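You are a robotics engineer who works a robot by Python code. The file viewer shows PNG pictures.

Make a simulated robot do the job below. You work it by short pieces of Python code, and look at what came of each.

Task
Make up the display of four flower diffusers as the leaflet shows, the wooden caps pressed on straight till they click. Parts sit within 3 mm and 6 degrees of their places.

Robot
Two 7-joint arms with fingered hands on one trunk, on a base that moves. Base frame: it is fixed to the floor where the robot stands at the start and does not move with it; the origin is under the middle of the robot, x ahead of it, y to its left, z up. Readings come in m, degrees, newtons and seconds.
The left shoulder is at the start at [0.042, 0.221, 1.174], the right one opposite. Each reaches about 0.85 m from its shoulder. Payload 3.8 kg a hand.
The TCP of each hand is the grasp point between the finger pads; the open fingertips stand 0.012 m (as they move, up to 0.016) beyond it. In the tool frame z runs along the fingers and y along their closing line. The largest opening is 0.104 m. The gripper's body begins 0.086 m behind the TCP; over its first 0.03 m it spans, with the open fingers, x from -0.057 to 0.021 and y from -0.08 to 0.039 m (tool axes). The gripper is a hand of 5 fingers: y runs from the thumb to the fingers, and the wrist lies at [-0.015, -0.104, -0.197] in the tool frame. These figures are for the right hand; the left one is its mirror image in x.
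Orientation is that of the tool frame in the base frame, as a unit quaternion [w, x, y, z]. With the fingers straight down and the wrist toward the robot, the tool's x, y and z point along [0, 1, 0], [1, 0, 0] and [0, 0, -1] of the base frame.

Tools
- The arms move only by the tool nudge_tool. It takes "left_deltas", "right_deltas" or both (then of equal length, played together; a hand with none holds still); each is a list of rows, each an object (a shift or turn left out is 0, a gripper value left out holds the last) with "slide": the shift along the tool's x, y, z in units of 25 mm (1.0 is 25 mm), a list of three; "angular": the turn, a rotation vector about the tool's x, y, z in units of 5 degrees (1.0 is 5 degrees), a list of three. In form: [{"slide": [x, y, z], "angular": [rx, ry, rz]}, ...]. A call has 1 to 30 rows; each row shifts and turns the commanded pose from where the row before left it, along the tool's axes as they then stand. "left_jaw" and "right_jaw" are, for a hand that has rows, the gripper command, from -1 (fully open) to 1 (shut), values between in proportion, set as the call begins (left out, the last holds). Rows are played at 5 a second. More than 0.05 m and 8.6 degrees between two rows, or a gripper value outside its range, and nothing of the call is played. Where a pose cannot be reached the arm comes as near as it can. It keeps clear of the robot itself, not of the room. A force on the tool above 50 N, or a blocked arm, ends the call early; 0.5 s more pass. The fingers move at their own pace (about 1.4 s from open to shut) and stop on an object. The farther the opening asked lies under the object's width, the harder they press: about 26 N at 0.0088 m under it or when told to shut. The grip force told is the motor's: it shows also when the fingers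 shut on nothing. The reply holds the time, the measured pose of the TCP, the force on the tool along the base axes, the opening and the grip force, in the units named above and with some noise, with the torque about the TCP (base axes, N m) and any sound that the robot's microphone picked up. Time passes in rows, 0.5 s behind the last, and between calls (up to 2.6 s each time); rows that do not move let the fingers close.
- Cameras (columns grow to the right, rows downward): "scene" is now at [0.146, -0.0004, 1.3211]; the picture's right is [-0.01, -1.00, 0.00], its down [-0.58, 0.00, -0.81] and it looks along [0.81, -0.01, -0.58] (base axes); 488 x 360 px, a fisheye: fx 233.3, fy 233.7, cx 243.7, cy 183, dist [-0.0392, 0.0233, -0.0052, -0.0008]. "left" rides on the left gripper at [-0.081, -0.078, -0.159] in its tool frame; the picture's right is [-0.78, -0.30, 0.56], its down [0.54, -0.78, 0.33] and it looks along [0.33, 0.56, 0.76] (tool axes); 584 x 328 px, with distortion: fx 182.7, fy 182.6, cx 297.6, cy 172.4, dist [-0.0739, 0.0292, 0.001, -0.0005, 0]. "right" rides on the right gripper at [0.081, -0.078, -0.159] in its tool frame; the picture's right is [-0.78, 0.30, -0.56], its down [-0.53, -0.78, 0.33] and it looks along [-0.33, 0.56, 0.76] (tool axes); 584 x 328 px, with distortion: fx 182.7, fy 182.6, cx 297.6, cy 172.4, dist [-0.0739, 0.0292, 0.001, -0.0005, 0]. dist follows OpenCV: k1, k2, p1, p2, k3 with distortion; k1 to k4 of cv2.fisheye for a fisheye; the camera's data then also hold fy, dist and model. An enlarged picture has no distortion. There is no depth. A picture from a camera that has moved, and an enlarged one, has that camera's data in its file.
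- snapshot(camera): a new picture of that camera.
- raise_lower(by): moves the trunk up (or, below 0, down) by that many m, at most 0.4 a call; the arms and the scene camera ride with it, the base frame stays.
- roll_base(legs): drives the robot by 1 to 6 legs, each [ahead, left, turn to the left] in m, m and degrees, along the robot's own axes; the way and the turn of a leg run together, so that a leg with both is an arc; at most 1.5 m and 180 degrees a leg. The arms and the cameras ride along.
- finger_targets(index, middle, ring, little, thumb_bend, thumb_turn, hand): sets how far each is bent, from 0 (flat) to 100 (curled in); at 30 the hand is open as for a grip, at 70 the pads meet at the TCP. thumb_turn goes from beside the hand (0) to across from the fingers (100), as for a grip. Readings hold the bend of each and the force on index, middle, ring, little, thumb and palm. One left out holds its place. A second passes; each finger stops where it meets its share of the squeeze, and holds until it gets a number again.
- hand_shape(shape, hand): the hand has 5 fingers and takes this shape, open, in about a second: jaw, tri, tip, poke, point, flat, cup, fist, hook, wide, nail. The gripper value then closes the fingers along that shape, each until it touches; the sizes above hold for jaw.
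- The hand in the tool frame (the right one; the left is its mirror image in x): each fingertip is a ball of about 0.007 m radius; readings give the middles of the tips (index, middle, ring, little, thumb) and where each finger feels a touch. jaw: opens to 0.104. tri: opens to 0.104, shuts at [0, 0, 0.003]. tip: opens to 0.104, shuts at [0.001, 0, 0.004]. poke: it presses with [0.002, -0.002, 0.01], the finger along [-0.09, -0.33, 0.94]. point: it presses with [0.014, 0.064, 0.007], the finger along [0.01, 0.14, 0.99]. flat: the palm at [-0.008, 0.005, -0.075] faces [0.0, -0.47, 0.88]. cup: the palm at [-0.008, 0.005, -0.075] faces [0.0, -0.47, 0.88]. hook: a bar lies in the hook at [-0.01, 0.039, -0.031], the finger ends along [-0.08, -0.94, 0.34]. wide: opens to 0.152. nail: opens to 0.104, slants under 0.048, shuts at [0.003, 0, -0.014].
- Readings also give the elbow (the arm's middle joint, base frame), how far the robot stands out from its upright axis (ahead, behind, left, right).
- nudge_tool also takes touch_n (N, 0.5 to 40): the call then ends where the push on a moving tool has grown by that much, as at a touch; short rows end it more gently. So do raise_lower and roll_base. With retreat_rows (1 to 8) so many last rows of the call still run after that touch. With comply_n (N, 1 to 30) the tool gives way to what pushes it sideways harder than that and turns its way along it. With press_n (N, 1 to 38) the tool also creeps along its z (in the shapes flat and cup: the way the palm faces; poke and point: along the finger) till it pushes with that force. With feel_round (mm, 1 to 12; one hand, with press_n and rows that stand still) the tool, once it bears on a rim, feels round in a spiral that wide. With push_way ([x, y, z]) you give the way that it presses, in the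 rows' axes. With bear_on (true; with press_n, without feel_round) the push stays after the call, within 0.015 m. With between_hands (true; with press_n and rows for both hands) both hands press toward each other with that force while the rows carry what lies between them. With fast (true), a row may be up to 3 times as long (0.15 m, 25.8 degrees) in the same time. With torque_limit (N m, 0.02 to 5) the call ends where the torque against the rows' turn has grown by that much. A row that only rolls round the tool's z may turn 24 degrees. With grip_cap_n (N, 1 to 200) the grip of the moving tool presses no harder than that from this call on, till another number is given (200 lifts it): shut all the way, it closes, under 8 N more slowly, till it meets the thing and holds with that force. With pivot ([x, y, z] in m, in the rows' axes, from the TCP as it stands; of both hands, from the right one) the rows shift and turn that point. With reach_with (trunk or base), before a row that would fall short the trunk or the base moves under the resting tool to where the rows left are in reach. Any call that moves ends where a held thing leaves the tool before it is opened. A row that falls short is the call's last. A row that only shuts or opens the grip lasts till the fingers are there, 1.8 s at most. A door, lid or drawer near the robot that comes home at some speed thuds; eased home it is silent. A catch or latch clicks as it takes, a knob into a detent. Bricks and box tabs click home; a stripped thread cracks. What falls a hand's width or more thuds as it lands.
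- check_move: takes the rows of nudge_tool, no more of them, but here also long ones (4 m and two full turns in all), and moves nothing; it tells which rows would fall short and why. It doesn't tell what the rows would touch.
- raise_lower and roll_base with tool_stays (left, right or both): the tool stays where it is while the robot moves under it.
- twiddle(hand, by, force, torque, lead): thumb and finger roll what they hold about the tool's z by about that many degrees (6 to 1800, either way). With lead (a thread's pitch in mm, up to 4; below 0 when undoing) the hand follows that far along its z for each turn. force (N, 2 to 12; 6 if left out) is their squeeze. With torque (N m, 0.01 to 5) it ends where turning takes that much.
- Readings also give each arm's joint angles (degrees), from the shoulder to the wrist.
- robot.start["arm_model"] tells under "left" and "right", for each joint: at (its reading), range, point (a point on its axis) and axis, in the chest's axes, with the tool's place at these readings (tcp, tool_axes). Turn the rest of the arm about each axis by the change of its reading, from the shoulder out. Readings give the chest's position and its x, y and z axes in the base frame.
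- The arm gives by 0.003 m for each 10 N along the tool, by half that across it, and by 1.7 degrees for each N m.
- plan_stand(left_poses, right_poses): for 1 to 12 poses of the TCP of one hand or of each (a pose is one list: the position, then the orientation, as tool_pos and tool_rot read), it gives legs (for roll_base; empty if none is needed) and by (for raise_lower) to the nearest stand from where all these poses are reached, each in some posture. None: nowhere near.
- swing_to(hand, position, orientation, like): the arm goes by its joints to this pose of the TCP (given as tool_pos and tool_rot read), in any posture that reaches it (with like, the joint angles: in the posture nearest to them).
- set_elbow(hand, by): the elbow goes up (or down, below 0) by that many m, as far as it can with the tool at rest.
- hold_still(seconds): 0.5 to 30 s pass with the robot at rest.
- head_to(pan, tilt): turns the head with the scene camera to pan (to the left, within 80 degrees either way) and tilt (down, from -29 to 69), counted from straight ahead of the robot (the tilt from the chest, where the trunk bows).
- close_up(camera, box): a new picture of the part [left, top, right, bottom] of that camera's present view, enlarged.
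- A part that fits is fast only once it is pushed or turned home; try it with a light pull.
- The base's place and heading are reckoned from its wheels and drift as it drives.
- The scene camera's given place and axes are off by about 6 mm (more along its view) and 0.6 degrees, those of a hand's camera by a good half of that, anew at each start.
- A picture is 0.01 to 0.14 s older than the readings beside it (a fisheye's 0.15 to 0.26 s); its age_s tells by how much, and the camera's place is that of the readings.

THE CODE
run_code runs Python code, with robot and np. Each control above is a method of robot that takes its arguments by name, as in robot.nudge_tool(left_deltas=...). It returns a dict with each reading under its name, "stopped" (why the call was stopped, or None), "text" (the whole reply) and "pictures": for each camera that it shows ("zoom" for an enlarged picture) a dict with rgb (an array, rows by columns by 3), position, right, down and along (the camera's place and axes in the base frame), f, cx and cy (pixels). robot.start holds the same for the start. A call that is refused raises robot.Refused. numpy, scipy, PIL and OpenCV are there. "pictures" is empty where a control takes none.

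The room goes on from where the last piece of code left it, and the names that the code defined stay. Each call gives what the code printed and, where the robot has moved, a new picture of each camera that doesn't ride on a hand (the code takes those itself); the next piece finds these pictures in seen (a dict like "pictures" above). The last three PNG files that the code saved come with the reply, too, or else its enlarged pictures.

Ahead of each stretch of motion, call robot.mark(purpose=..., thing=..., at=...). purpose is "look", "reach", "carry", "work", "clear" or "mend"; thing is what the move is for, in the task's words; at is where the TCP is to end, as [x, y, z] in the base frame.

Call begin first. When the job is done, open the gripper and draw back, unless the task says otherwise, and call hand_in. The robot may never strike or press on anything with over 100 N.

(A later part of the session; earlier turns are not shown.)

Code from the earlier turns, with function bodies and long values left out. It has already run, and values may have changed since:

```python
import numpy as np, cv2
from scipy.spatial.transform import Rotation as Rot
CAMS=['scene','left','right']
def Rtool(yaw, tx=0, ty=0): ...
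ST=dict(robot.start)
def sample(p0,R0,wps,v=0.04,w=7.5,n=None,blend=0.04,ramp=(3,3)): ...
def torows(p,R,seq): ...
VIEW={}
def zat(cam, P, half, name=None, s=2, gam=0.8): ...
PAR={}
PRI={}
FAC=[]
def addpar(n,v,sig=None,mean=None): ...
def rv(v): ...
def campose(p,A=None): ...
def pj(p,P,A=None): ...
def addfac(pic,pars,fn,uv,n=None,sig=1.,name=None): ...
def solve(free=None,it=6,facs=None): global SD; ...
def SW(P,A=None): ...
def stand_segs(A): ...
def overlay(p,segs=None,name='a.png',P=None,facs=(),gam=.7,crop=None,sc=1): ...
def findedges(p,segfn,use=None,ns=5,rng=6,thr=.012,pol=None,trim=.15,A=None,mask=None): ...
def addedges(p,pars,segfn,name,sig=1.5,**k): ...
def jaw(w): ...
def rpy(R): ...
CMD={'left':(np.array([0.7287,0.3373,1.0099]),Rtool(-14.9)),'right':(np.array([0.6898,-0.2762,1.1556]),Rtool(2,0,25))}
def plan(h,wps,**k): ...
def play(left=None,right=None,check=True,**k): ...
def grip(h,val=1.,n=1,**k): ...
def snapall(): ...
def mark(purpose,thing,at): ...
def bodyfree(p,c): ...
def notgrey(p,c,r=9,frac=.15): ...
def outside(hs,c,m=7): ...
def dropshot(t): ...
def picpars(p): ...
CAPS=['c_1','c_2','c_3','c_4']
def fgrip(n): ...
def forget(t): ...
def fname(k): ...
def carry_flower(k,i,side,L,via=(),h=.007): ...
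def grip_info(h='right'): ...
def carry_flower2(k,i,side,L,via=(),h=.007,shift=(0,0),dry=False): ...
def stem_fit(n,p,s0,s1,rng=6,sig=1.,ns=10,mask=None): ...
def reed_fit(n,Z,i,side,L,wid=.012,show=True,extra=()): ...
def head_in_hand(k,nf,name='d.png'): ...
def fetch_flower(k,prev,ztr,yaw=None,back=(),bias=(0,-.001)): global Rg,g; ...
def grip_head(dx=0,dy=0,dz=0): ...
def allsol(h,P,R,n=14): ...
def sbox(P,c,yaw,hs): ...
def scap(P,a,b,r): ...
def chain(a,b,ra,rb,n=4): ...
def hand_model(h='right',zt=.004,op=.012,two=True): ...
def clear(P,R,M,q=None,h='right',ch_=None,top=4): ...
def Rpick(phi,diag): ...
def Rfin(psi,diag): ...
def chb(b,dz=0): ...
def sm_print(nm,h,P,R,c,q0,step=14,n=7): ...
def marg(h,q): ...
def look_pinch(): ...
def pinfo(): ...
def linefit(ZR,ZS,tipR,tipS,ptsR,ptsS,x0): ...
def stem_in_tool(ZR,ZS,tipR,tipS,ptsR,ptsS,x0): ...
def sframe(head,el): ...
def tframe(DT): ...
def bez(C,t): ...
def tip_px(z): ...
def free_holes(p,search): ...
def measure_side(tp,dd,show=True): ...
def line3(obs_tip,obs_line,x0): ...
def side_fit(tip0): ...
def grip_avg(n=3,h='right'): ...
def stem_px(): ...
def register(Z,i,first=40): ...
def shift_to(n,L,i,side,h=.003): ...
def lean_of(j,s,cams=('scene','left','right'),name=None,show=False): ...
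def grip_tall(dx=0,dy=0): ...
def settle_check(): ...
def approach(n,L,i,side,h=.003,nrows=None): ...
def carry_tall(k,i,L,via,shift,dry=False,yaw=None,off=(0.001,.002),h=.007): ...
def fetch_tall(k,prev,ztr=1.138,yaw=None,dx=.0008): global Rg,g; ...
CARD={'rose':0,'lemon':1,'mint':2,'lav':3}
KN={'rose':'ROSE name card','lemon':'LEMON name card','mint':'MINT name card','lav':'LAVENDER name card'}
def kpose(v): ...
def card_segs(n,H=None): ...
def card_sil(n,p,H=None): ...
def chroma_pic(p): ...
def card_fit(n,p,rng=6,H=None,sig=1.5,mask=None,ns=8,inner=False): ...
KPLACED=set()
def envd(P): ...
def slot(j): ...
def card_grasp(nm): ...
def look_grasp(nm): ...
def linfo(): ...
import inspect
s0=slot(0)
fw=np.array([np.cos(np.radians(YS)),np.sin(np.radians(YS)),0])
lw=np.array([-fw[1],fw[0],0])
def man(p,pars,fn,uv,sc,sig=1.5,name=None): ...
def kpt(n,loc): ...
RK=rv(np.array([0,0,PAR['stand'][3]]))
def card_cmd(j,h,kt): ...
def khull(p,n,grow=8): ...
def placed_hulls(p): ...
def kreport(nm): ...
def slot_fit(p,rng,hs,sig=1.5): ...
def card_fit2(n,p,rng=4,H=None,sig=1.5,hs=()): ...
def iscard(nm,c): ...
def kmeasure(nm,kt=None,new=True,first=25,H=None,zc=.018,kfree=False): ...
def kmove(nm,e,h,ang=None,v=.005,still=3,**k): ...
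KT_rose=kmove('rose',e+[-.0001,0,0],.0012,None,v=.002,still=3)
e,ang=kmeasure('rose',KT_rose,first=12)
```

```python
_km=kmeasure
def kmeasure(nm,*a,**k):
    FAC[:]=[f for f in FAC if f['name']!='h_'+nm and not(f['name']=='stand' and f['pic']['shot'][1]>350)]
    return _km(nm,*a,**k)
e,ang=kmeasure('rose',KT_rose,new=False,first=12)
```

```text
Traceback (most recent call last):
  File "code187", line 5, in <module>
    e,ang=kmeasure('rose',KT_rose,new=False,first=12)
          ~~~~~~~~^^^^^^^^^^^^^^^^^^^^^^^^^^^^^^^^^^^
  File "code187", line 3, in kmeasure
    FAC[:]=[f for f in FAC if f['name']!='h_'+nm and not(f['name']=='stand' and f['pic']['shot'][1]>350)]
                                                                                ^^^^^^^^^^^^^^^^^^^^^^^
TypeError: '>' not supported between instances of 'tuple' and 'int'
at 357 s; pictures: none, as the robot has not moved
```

```python
def kmeasure(nm,*a,**k):
    FAC[:]=[f for f in FAC if f['name']!='h_'+nm and not(f['name']=='stand' and f['pic']['ep']>=3)]
    return _km(nm,*a,**k)
e,ang=kmeasure('rose',KT_rose,new=False,first=12)
```

```text
(0.42, 0.0) [21, 28, 33, 15, 10, 12] {'right': array([-0.7, -0.8,  0.3, -0.6,  0.4, -1.4]), 'left': array([ 0.2,  1.4, -0.1, -1.6, -0.5, -0.5]), 'scene': array([ 0.4,  1.7,  0.4, -0.8,  0.2,  0.1])} sd [0.0001 0.0001 0.0001 0.0014 0.0017 0.0029] [0.05   0.0019 0.0382]
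bottom left (fwd,left,up) mm [-0.328  -0.2827  1.0053] right [-0.2189 -0.2806  1.4447] roll,pitch,yaw [-0.5  -0.91  0.13]
at 357 s; pictures: a.png, b.png, c.png
```

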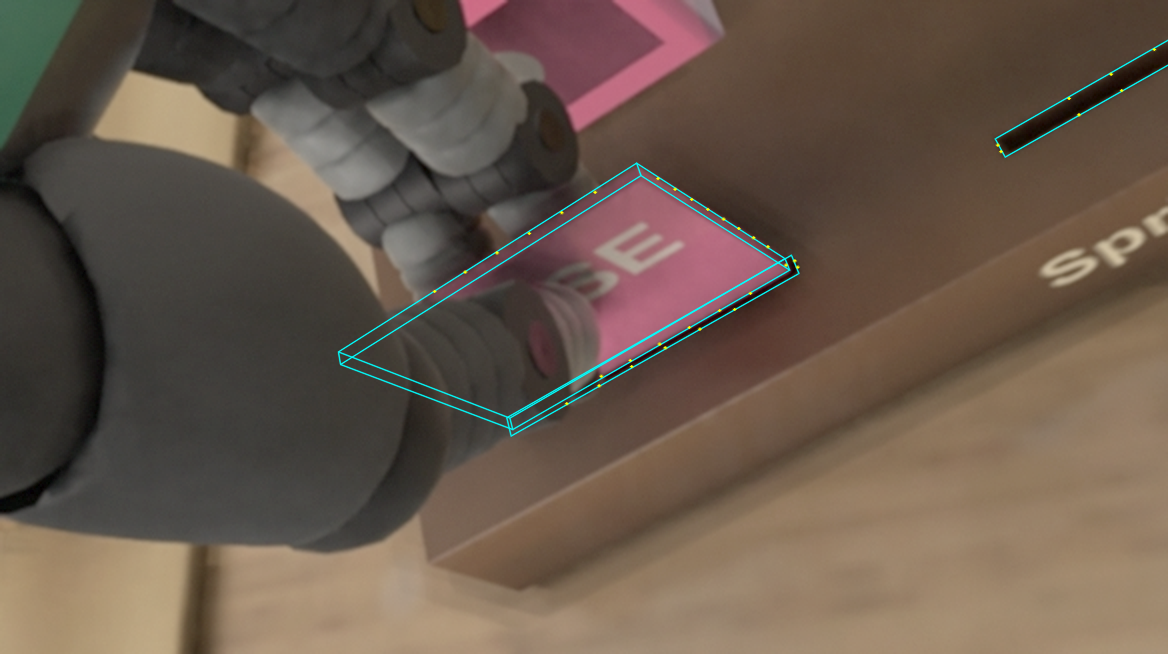

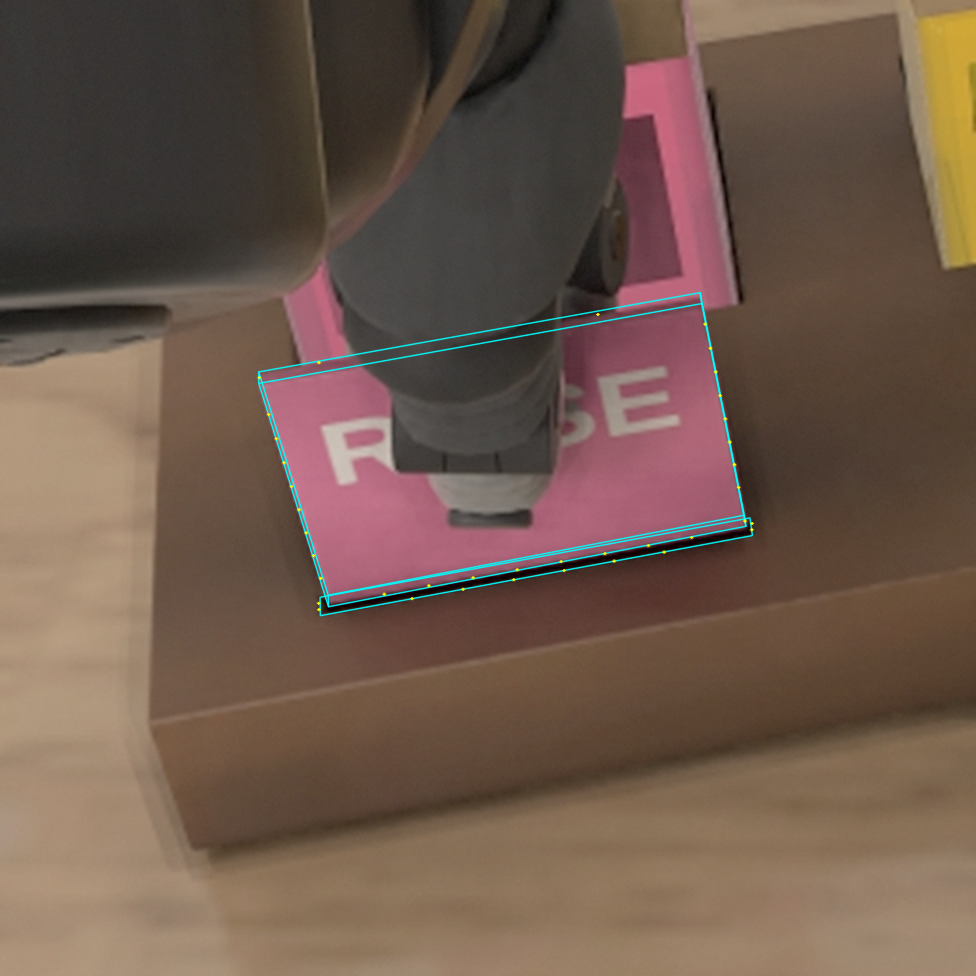

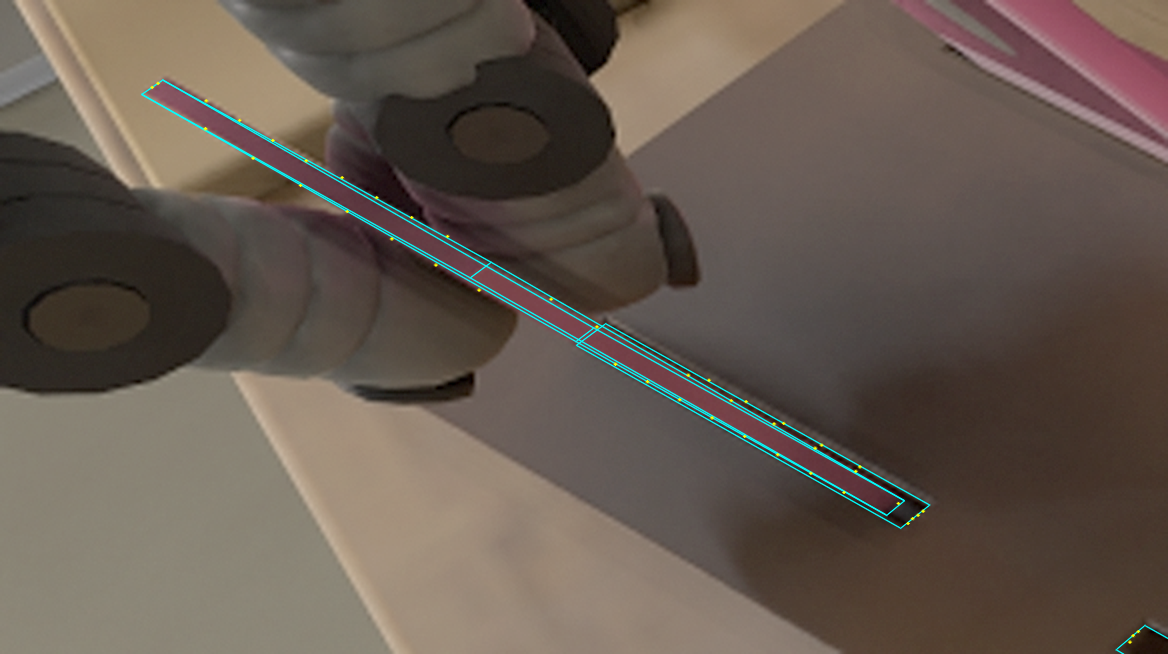

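```python
def kinsert(nm,e,depth=.017,touch=3.,step=.0015):
    P,R=CMD['left']; c,Rk=kpose(PAR['h_'+nm]); kt=(R.T@(c-P),R.T@Rk); d=RK@np.array([-e[0],-e[1],0]); tot=e[2]+depth; n=int(np.ceil(tot/step))
    seq=[(P+d+[0,0,-tot*(i+1)/n+(.0008 if i==0 else 0)],R) for i in range(n)]
    z0=ST['left_tool_pos'][2]; r=play(left=torows(P,R,seq),touch_n=touch); print('sank',(z0-ST['left_tool_pos'][2])*1000,'depth',(z0-ST['left_tool_pos'][2]-e[2])*1000,r.get('sound'),r.get('sounds')); linfo(); return kt
KT_rose=kinsert('rose',e)
snapall(); c=s0+[0,0,.014]
zl=zat('left',c,.04,'a.png'); zs=zat('scene',c,.045,'b.png'); zr=zat('right',c+fw*.015,.06,'c.png')
```

```text
t 359.2 stopped: stopped in row 11 (left hand): the force on the tool changed by as much as was asked; the commanded pose now lies on the row's line, as far along as the tool got | left [0.601  0.1497 0.954 ] [ 0.74 -8.11  9.06] F [-0.3, -1.2, 1.6] T [0.02, -0.01, -0.03] w 0.0 g 9.9 ff [5.1, 5.4, 0.1, 0.0, 10.3, 0.0] q [ 99  47 -88 128  46 -96  93] elbow [0.43 0.47 1.13] chest z 1.1334
   left_touch : [[-0.0084, 0.0015, 0.0029], [0.0078, 0.0017, 0.0026], None, None, [-0.0006, -0.001, 0.0048]]
   stopped in row 11 (left hand) : the force on the tool changed by as much as was asked; the commanded pose now lies on the row's line, as far along as the tool got
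   cmd [0.6005 0.1507 0.9549] [ 1.02 -8.11  9.11]
sank 12.30000000000009 depth 11.074980826356828 None None
  w 0.0 g 9.9 ff [5.1, 5.4, 0.1, 0.0, 10.3, 0.0] tips [[-9.9, 5.8, 3.9], [7.9, 7.0, 2.7], [0.3, -5.2, 3.3]] touch [[-0.0084, 0.0015, 0.0029], [0.0078, 0.0017, 0.0026], None, None, [-0.0006, -0.001, 0.0048]] F [0.36, -0.16, -0.22]
at 359 s; pictures: scene, a.png, b.png, c.png
```

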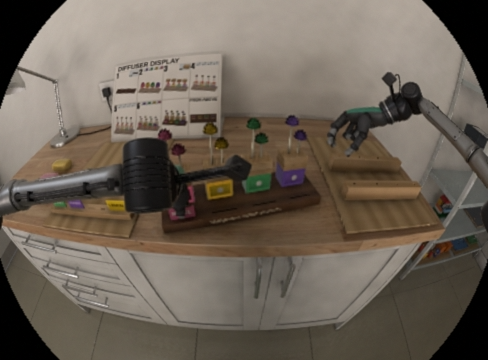

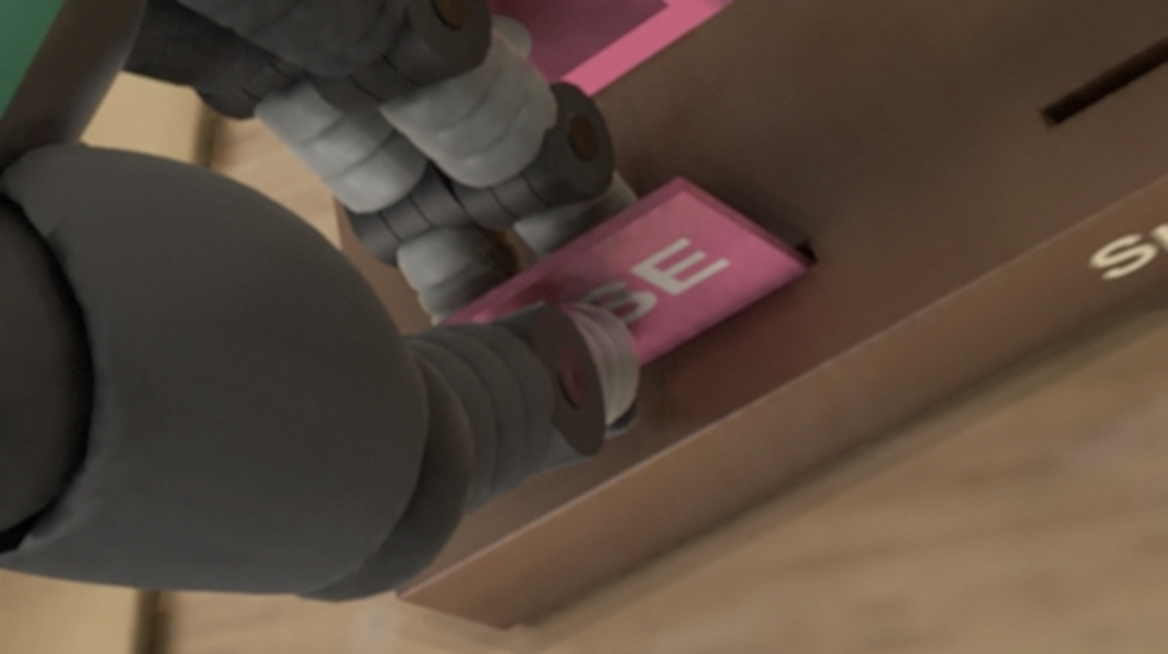

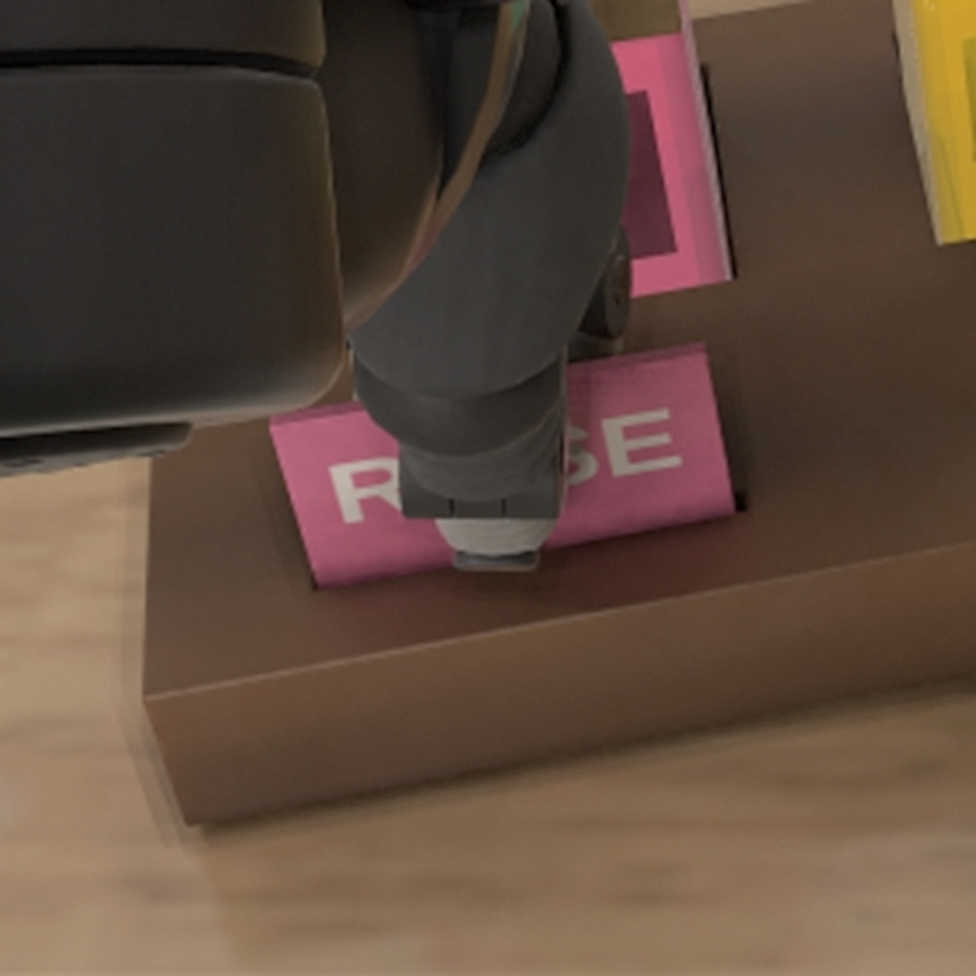

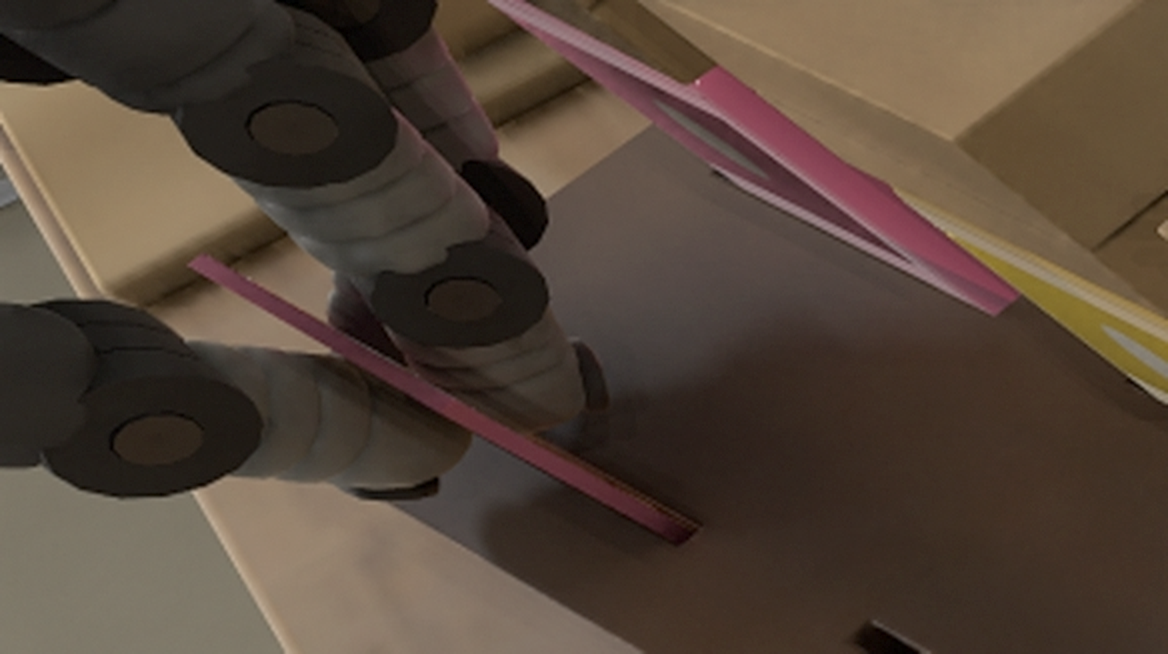

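```python
print(KT_rose[0],rpy(RK@KT_rose[1].T))
pos,Rc=campose(KZ[0]); c,Rk=kpose(PAR['h_rose']); KC_ref=(Rc.T@(c-pos),Rc.T@Rk); print(KC_ref[0])
KPLACED.add('rose'); KT=-7; KIN=np.array([0,.0016,-.0055])
M16=hand_model('left',op=.016,two=False)
p0,R0=CMD['left']; G,RG=card_grasp('lemon'); print(G)
wps=[(p0+[0,0,.03]-fw*.001,R0),(p0+[0,0,.042]-fw*.012+lw*.04,R0),(np.array([.612,.265,.996]),Rtool(-2,-7)),(G+[0,0,.036],RG),(G,RG)]
seq=sample(p0,R0,wps,v=.03,w=4,blend=.025,ramp=(3,5)); print(len(seq))
for P,R in seq: print(P.round(4),clear(P,R,M16,h='left',top=3))
print(robot.check_move(left_deltas=torows(p0,R0,seq))['text'][:300]); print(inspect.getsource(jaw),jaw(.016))
```

```text
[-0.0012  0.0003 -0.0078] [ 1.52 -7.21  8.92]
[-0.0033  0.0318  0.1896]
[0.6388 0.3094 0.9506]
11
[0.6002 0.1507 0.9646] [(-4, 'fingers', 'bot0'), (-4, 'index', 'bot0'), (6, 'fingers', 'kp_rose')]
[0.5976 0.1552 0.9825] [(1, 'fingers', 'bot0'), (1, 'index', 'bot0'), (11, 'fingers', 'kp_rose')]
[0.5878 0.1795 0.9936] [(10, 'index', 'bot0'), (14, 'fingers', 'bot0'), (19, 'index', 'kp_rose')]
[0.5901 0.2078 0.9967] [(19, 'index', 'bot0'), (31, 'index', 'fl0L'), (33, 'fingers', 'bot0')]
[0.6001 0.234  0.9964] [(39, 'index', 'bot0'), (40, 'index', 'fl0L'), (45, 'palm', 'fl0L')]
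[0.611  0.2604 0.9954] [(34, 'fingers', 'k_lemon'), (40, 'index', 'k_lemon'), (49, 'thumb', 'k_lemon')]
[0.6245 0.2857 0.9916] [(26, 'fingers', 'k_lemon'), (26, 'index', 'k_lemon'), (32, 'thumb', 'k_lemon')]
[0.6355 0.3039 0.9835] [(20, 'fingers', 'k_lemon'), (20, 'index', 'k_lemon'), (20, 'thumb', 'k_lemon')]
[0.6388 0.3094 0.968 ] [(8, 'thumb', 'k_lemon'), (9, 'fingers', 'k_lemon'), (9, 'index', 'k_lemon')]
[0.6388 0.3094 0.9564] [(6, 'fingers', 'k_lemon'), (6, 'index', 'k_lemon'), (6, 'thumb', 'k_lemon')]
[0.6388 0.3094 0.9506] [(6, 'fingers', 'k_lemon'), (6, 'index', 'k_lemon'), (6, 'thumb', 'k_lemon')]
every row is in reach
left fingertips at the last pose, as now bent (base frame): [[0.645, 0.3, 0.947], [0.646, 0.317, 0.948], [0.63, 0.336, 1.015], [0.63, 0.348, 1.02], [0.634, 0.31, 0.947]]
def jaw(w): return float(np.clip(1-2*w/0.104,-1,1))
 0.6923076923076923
at 359 s; pictures: scene
```

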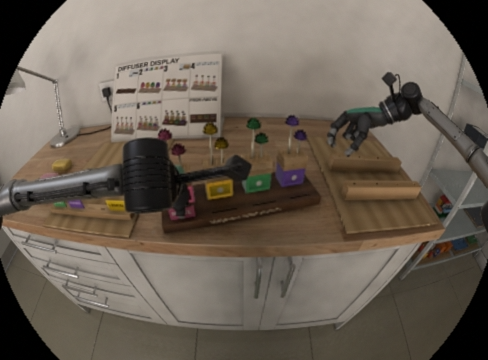

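```python
z=zat('right',s0+fw*.02+[0,0,.06],.08)
segs=[np.array([s0+fw*d-lw*.012+[0,0,.01],s0+fw*d-lw*.012+[0,0,.13]]) for d in(0,.02,.03,.04)]+[np.array([s0-lw*.012+[0,0,h],s0+fw*.04-lw*.012+[0,0,h]]) for h in(.04,.06,.08,.1)]
overlay(z,segs,'a.png'); print(PAR['c0'] if 'c0' in PAR else CAPS,PAR['cdim'],PAR['bdim']); print(ST['left_bend'])
z=zat('left',s0+fw*.03+[0,0,.06],.06,'b.png')
```

```text
['c_1', 'c_2', 'c_3', 'c_4'] [0.022  0.028  0.0298 0.0105] [0.0217 0.0279 0.0572 0.0034 0.0176 0.0695]
[70.0, 70.0, 100.0, 100.0, 70.0, 100.0]
at 359 s; pictures: a.png, b.png
```

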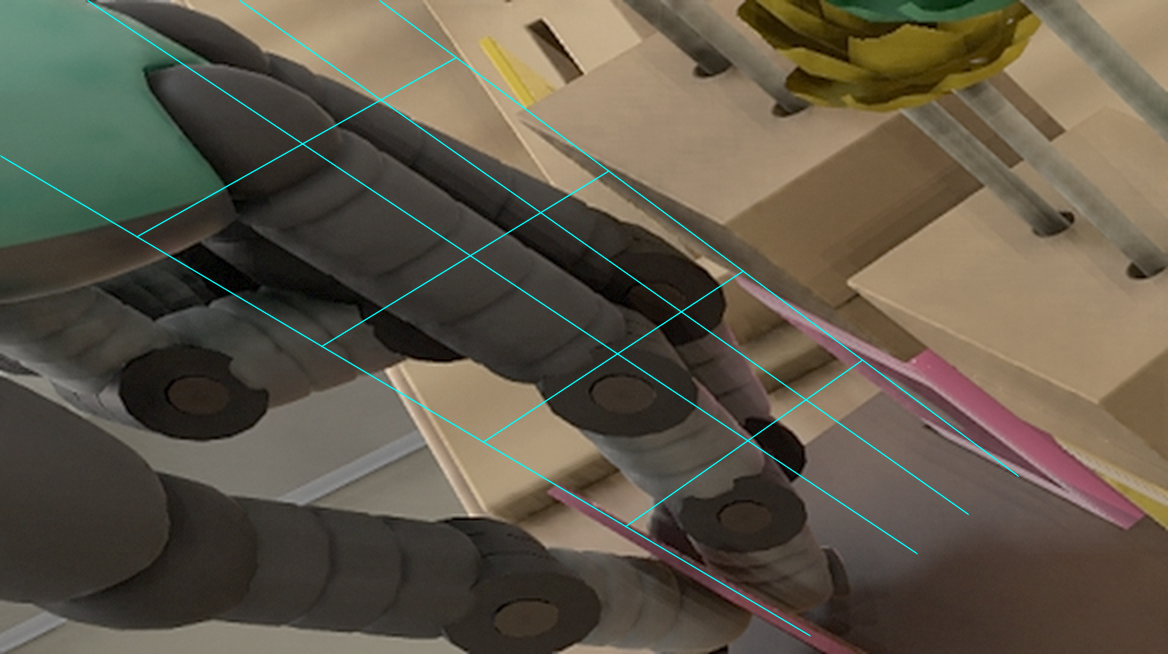

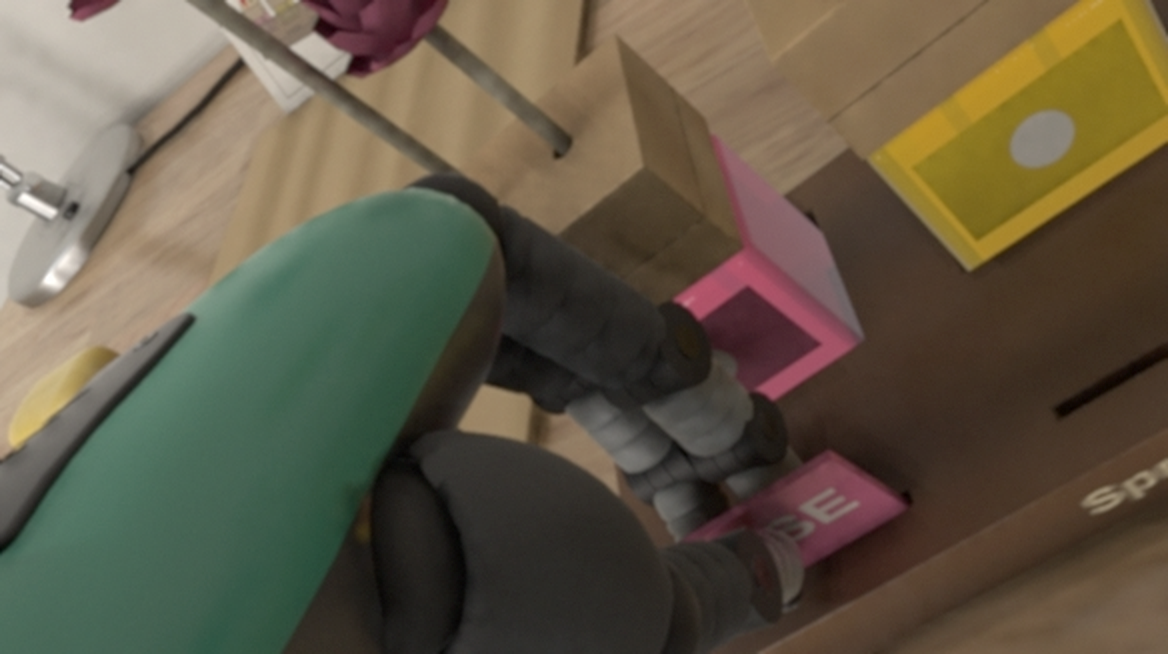

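```python
mark('clear',KN['rose'],p0+[0,0,.035])
r=grip('left',jaw(.008),1); linfo()
snapall(); z=zat('right',s0+fw*.02+[0,0,.045],.07); overlay(z,segs,'a.png'); zl=zat('left',s0+[0,0,.014],.04,'b.png')
```

```text
t 360.7 stopped: None | left [0.6011 0.1495 0.9537] [ 0.74 -8.11  9.06] F [-0.2, -0.7, 0.2] T [0.01, 0.01, 0.0] w 0.0055 g 0.0 ff [0.1, 0.4, 0.0, 0.1, 0.1, 0.0] q [ 99  47 -88 128  46 -96  93] elbow [0.43 0.47 1.13] chest z 1.1334
   left_mean force : [-0.26, -0.13, 0.64]
   left_touch : [None, [0.0068, 0.0491, -0.0291], None, None, None]
   right_mean force : [0.1, -0.03, -0.21]
   cmd [0.6005 0.1507 0.9549] [ 1.02 -8.11  9.11]
  w 0.0055 g 0.0 ff [0.1, 0.4, 0.0, 0.1, 0.1, 0.0] tips [[-10.6, 10.6, 4.4], [7.9, 11.2, 4.4], [-0.2, -12.5, 3.0]] touch [None, [0.0068, 0.0491, -0.0291], None, None, None] F [-0.26, -0.13, 0.64]
at 361 s; pictures: scene, a.png, b.png
```

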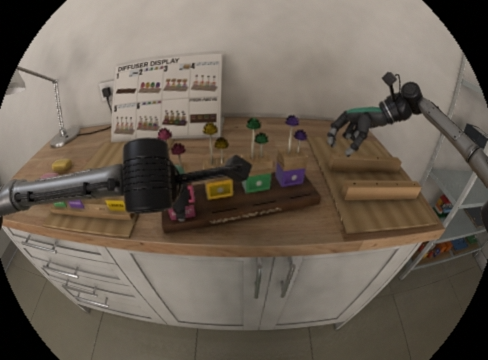

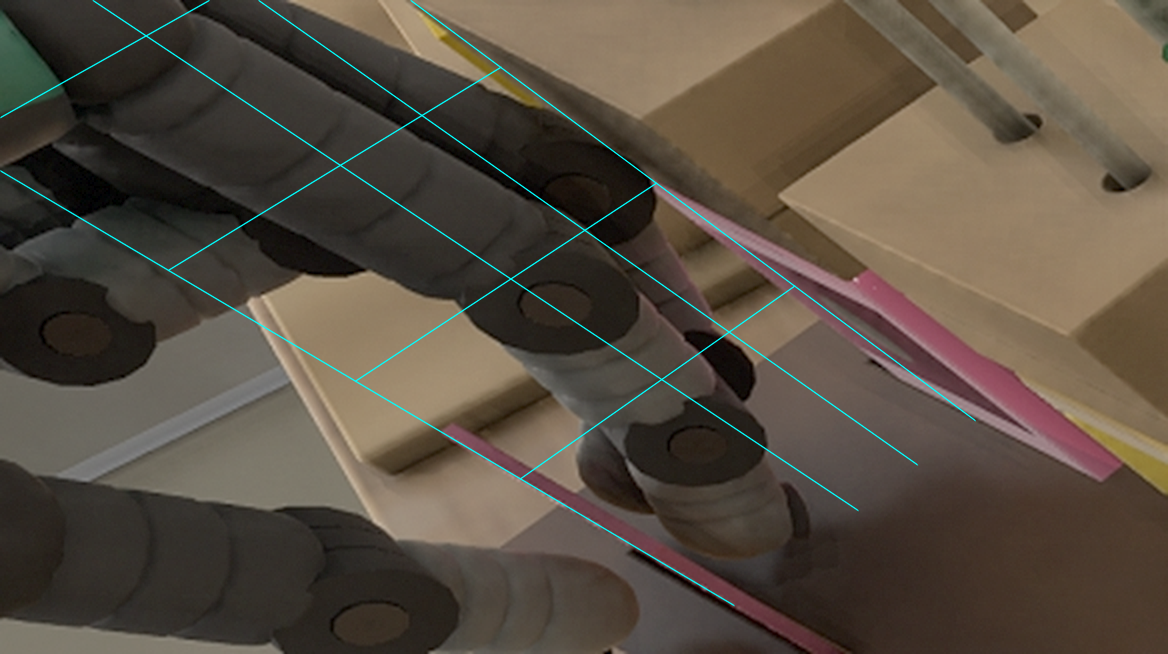

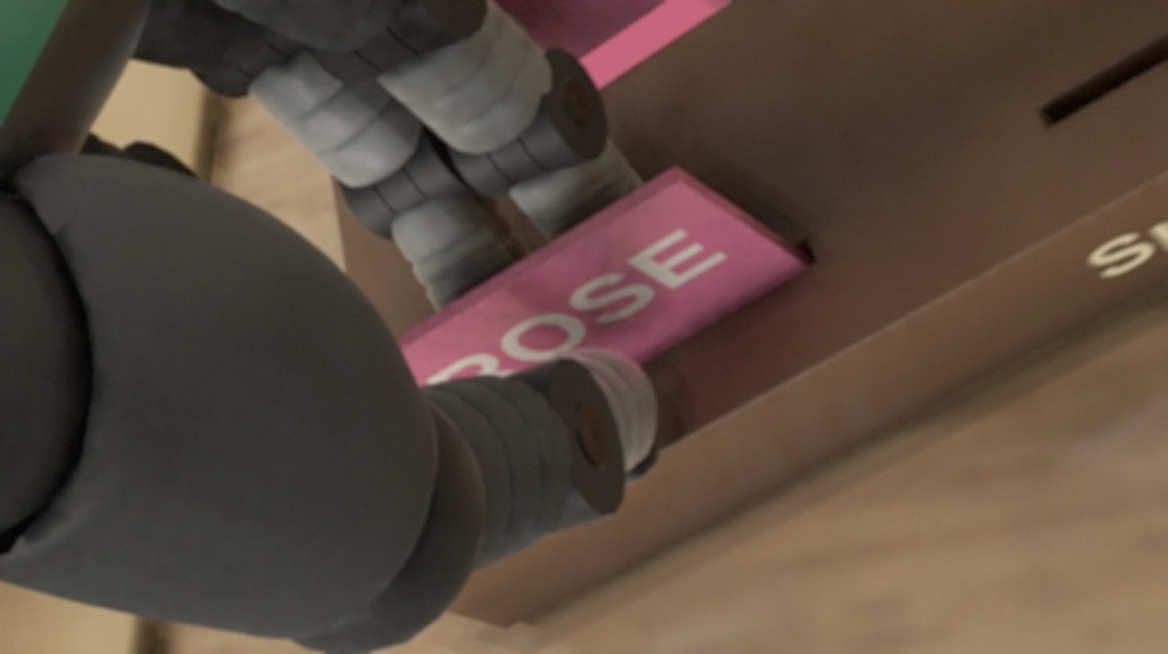

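```python
v=PAR['h_rose'].copy(); v[:3]=s0+[0,0,.027]+fw*.001; v[4]=.05; v[5]=0; addpar('h_rose',v,[.004,.004,.004,.05,.1,.05])
KPLACED.discard('rose')
e,ang=kmeasure('rose',None,new=False,first=12,H=.024,zc=.014); KPLACED.add('rose'); print(PAR['h_rose'][:3]-s0)
```

```text
(0.3, 0.0) [15, 19, 27, 7, 2, 11] {'right': array([-1.4, -0. ,  0.1, -0.6,  0.7, -1.6]), 'left': array([-0.1,  0.3, -0. , -1. , -0.2, -0.3]), 'scene': array([ 0.3,  1.6,  0.5, -0.7,  0.3, -0. ])} sd [0.0001 0.0001 0.0001 0.0013 0.0037 0.0042] [0.05   0.0019 0.0382]
bottom left (fwd,left,up) mm [  1.0967   0.4673 -10.0677] right [  0.6326   0.4695 -10.0813] roll,pitch,yaw [ 0.01 -0.46 -0.53]
[0.0005 0.0005 0.0281]
at 361 s; pictures: a.png, b.png, c.png
```

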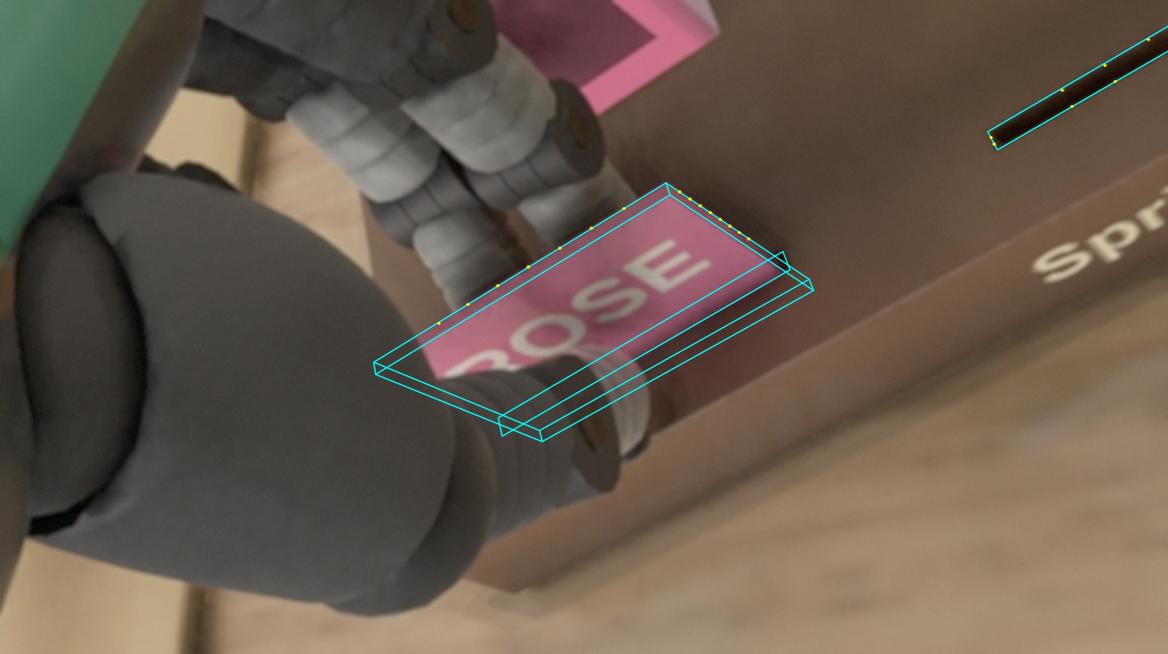

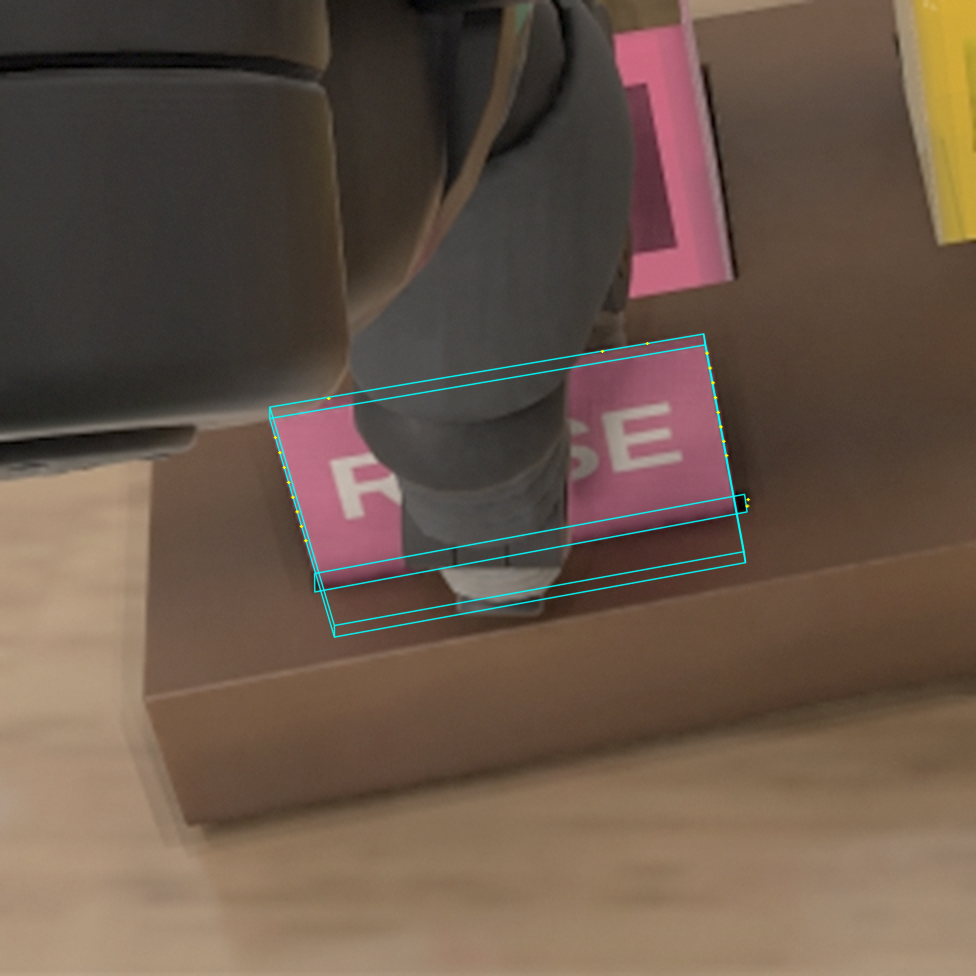

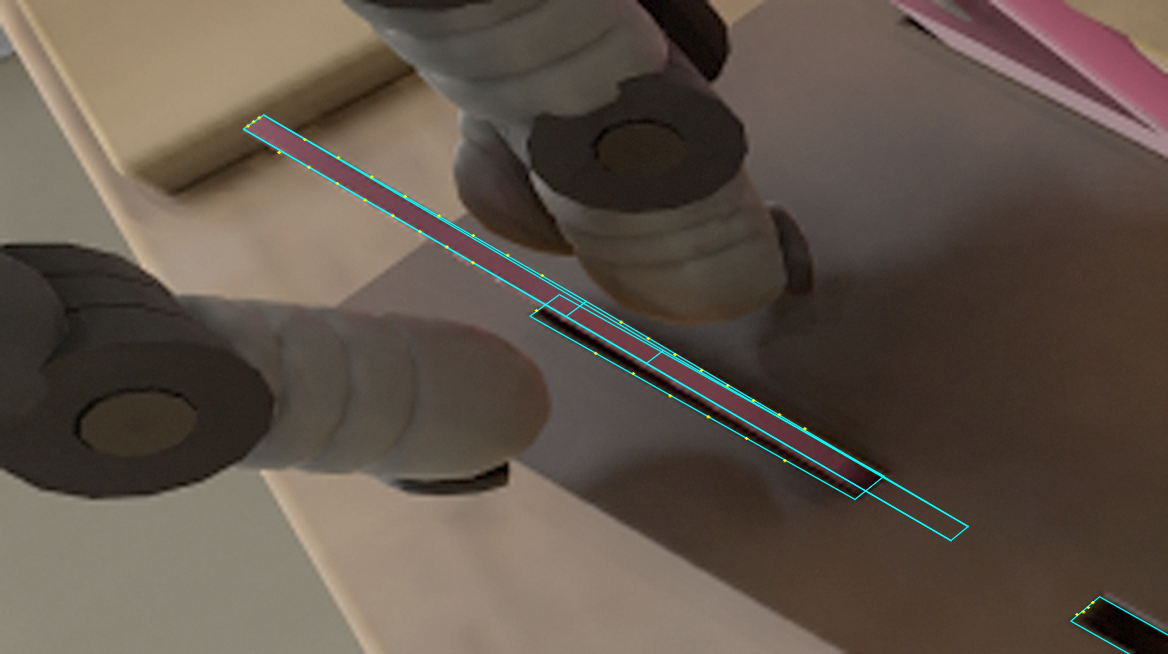

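```python
KT=-10; KIN=np.array([0,.0021,-.0052])
def kleave(j,extra=0):
    p0,R0=CMD['left']; piv=np.array([0,.011,.004]); t=p0+R0@piv; R1=RK@rv(np.radians([0,-3,0]))@RK.T@R0; p1=t-R1@piv
    return [(p1+[0,0,.006],R1),(p1+[0,0,.026],R1),(p1+[0,0,.036]-fw*.012+lw*.012,R1)]
p0,R0=CMD['left']; wps=kleave(0); print([(P,rpy(R)) for P,R in wps])
seq=sample(p0,R0,wps,v=.014,w=2.5,blend=.008,ramp=(3,1)); print([np.round((P-p0)@RK*1000,1) for P,R in seq])
r=play(left=torows(p0,R0,seq)); linfo()
p0,R0=CMD['left']; G,RG=card_grasp('lemon'); print(G)
mark('reach',KN['lemon'],G)
wps=[(np.array([.586,.205,.996]),R0),(np.array([.612,.265,.996]),Rtool(-2,-10)),(G+[0,0,.036],RG),(G,RG)]
seq=sample(p0,R0,wps,v=.03,w=4,blend=.025,ramp=(2,5)); print(len(seq),min(clear(P,R,M16,h='left',top=1) for P,R in seq[1:]))
r=play(left=torows(p0,R0,seq)+[{'slide':[0,0,0]}],left_jaw=jaw(.018)); linfo()
o=look_grasp('lemon')
```

```text
[(array([0.6004, 0.1507, 0.9603]), array([  1.  , -11.11,   9.12])), (array([0.6004, 0.1507, 0.9803]), array([  1.  , -11.11,   9.12])), (array([0.5867, 0.1607, 0.9903]), array([  1.  , -11.11,   9.12]))]
[array([-0. ,  0. ,  1.4]), array([-0.1, -0. ,  5. ]), array([-0.1,  0. , 17.8]), array([-4.2,  4.1, 28.8]), array([-12.1,  12. ,  35.4])]
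t 362.2 stopped: None | left [0.5878 0.1602 0.9909] [  0.83 -10.89   9.2 ] F [-0.3, -0.4, 1.0] T [0.01, -0.01, 0.0] w 0.0057 g 0.1 ff [0.0, 0.0, 0.0, 0.0, 0.0, 0.0] q [ 102   49  -85  133   48 -100   93] elbow [0.42 0.48 1.14] chest z 1.1334
   cmd [0.5867 0.1607 0.9903] [  1.   -11.11   9.12]
  w 0.0057 g 0.1 ff [0.0, 0.0, 0.0, 0.0, 0.0, 0.0] tips [[-10.0, 10.3, 4.2], [7.9, 11.2, 4.4], [-0.2, -12.5, 3.0]] touch [None, [0.0068, 0.0491, -0.0291], None, None, None] F [-0.26, -0.13, 0.64]
[0.6386 0.3095 0.9508]
10 [(6, 'fingers', 'k_lemon')]
t 364.7 stopped: None | left [0.6407 0.3105 0.9502] [  0.17 -10.31  -6.44] F [-0.5, -0.1, 0.1] T [0.05, 0.02, 0.01] w 0.0166 g 0.1 ff [0.0, 0.0, 0.1, 0.1, 0.1, 0.0] q [ 94  84 -85 129  52 -59  55] elbow [0.28 0.58 1.12] chest z 1.1339
   cmd [0.6386 0.3095 0.9508] [  0.  -10.   -6.5]
  w 0.0166 g 0.1 ff [0.0, 0.0, 0.1, 0.1, 0.1, 0.0] tips [[-9.1, 16.0, 4.0], [7.7, 15.3, 3.9], [0.0, -16.4, 2.6]] touch [None, [0.0068, 0.0491, -0.0291], None, None, None] F [-0.26, -0.13, 0.64]
(0.19, 0.0) 18 shot [ 0.  -0.2 -0.3  0.6 -0.7  0.5] card top in tool mm [-1.2504  1.2455 -6.4217] normal in tool [-0.0006  0.9844  0.176 ] [[-0.0091, 0.016, 0.004], [0.0077, 0.0153, 0.0039], [0.0249, -0.007, -0.0557], [0.0357, -0.0084, -0.062], [0.0, -0.0164, 0.0026]]
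at 365 s; pictures: scene, a.png, b.png
```

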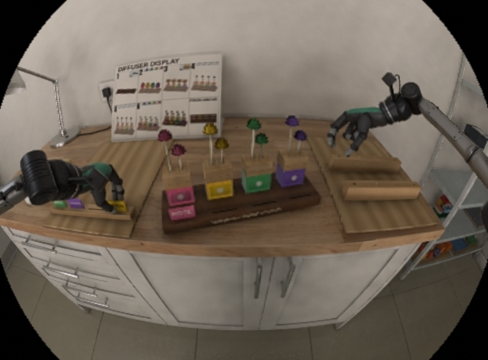

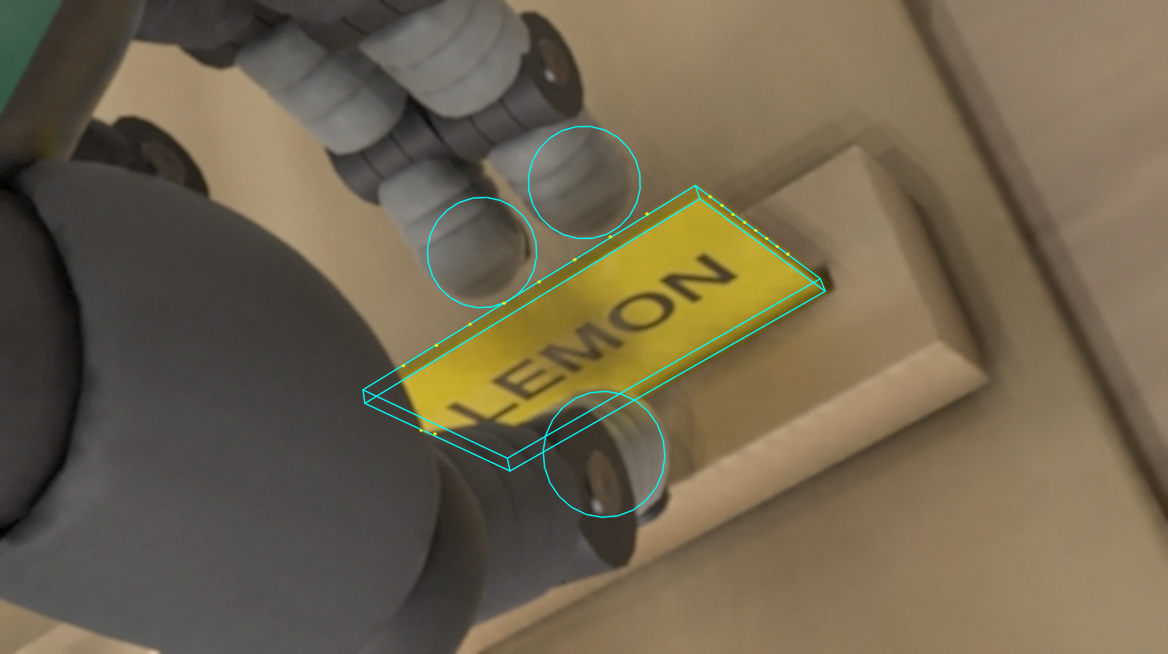

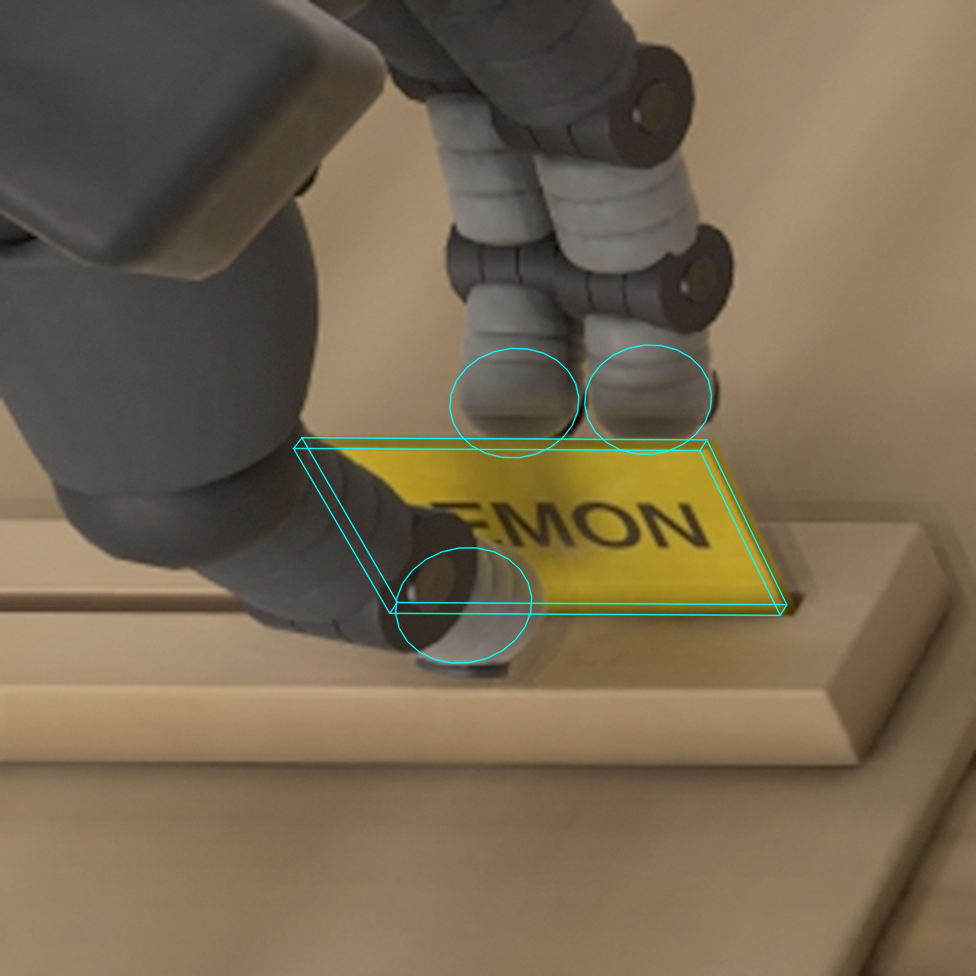

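```python
def kpinch(nm,o):
    P,R=CMD['left']; dy=(o[1]-(.0036-o[2])*np.tan(np.radians(-KT)))-.0006; dy=float(np.clip(dy,-.003,.003)); print('dy',dy)
    hf=R[:,1].copy(); hf[2]=0; hf/=np.linalg.norm(hf)
    r=play(left=torows(P,R,[(P+hf*dy,R)])+[{'slide':[0,0,0]}]*3,left_jaw=1.,grip_cap_n=10,check=False); linfo()
    snapall(); c=PAR['k_'+nm][:3]-[0,0,.012]; zat('left',c,.04,'a.png'); zat('scene',c,.04,'b.png')
kpinch('lemon',o)
```

```text
dy -0.0011215731510274157
t 366.0 stopped: None | left [0.6381 0.3101 0.9515] [  0.   -10.15  -6.43] F [0.0, -0.4, 0.3] T [-0.01, 0.01, 0.0] w 0.0 g 10.6 ff [5.1, 4.5, 0.0, 0.0, 10.3, 0.1] q [ 94  84 -84 129  52 -59  56] elbow [0.28 0.58 1.13] chest z 1.1339
   left_mean force : [-0.24, 0.28, 0.43]
   left_touch : [[-0.0087, 0.0023, 0.003], [0.0097, 0.0021, 0.0031], None, None, [0.0008, 0.0005, 0.0041]]
   right_mean force : [-0.07, -0.02, -0.06]
   cmd [0.6375 0.3096 0.9508] [  0.  -10.   -6.5]
  w 0.0 g 10.6 ff [5.1, 4.5, 0.0, 0.0, 10.3, 0.1] tips [[-9.1, 7.3, 4.0], [9.5, 7.0, 3.5], [0.4, -5.4, 3.3]] touch [[-0.0087, 0.0023, 0.003], [0.0097, 0.0021, 0.0031], None, None, [0.0008, 0.0005, 0.0041]] F [-0.24, 0.28, 0.43]
at 366 s; pictures: scene, a.png, b.png
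```

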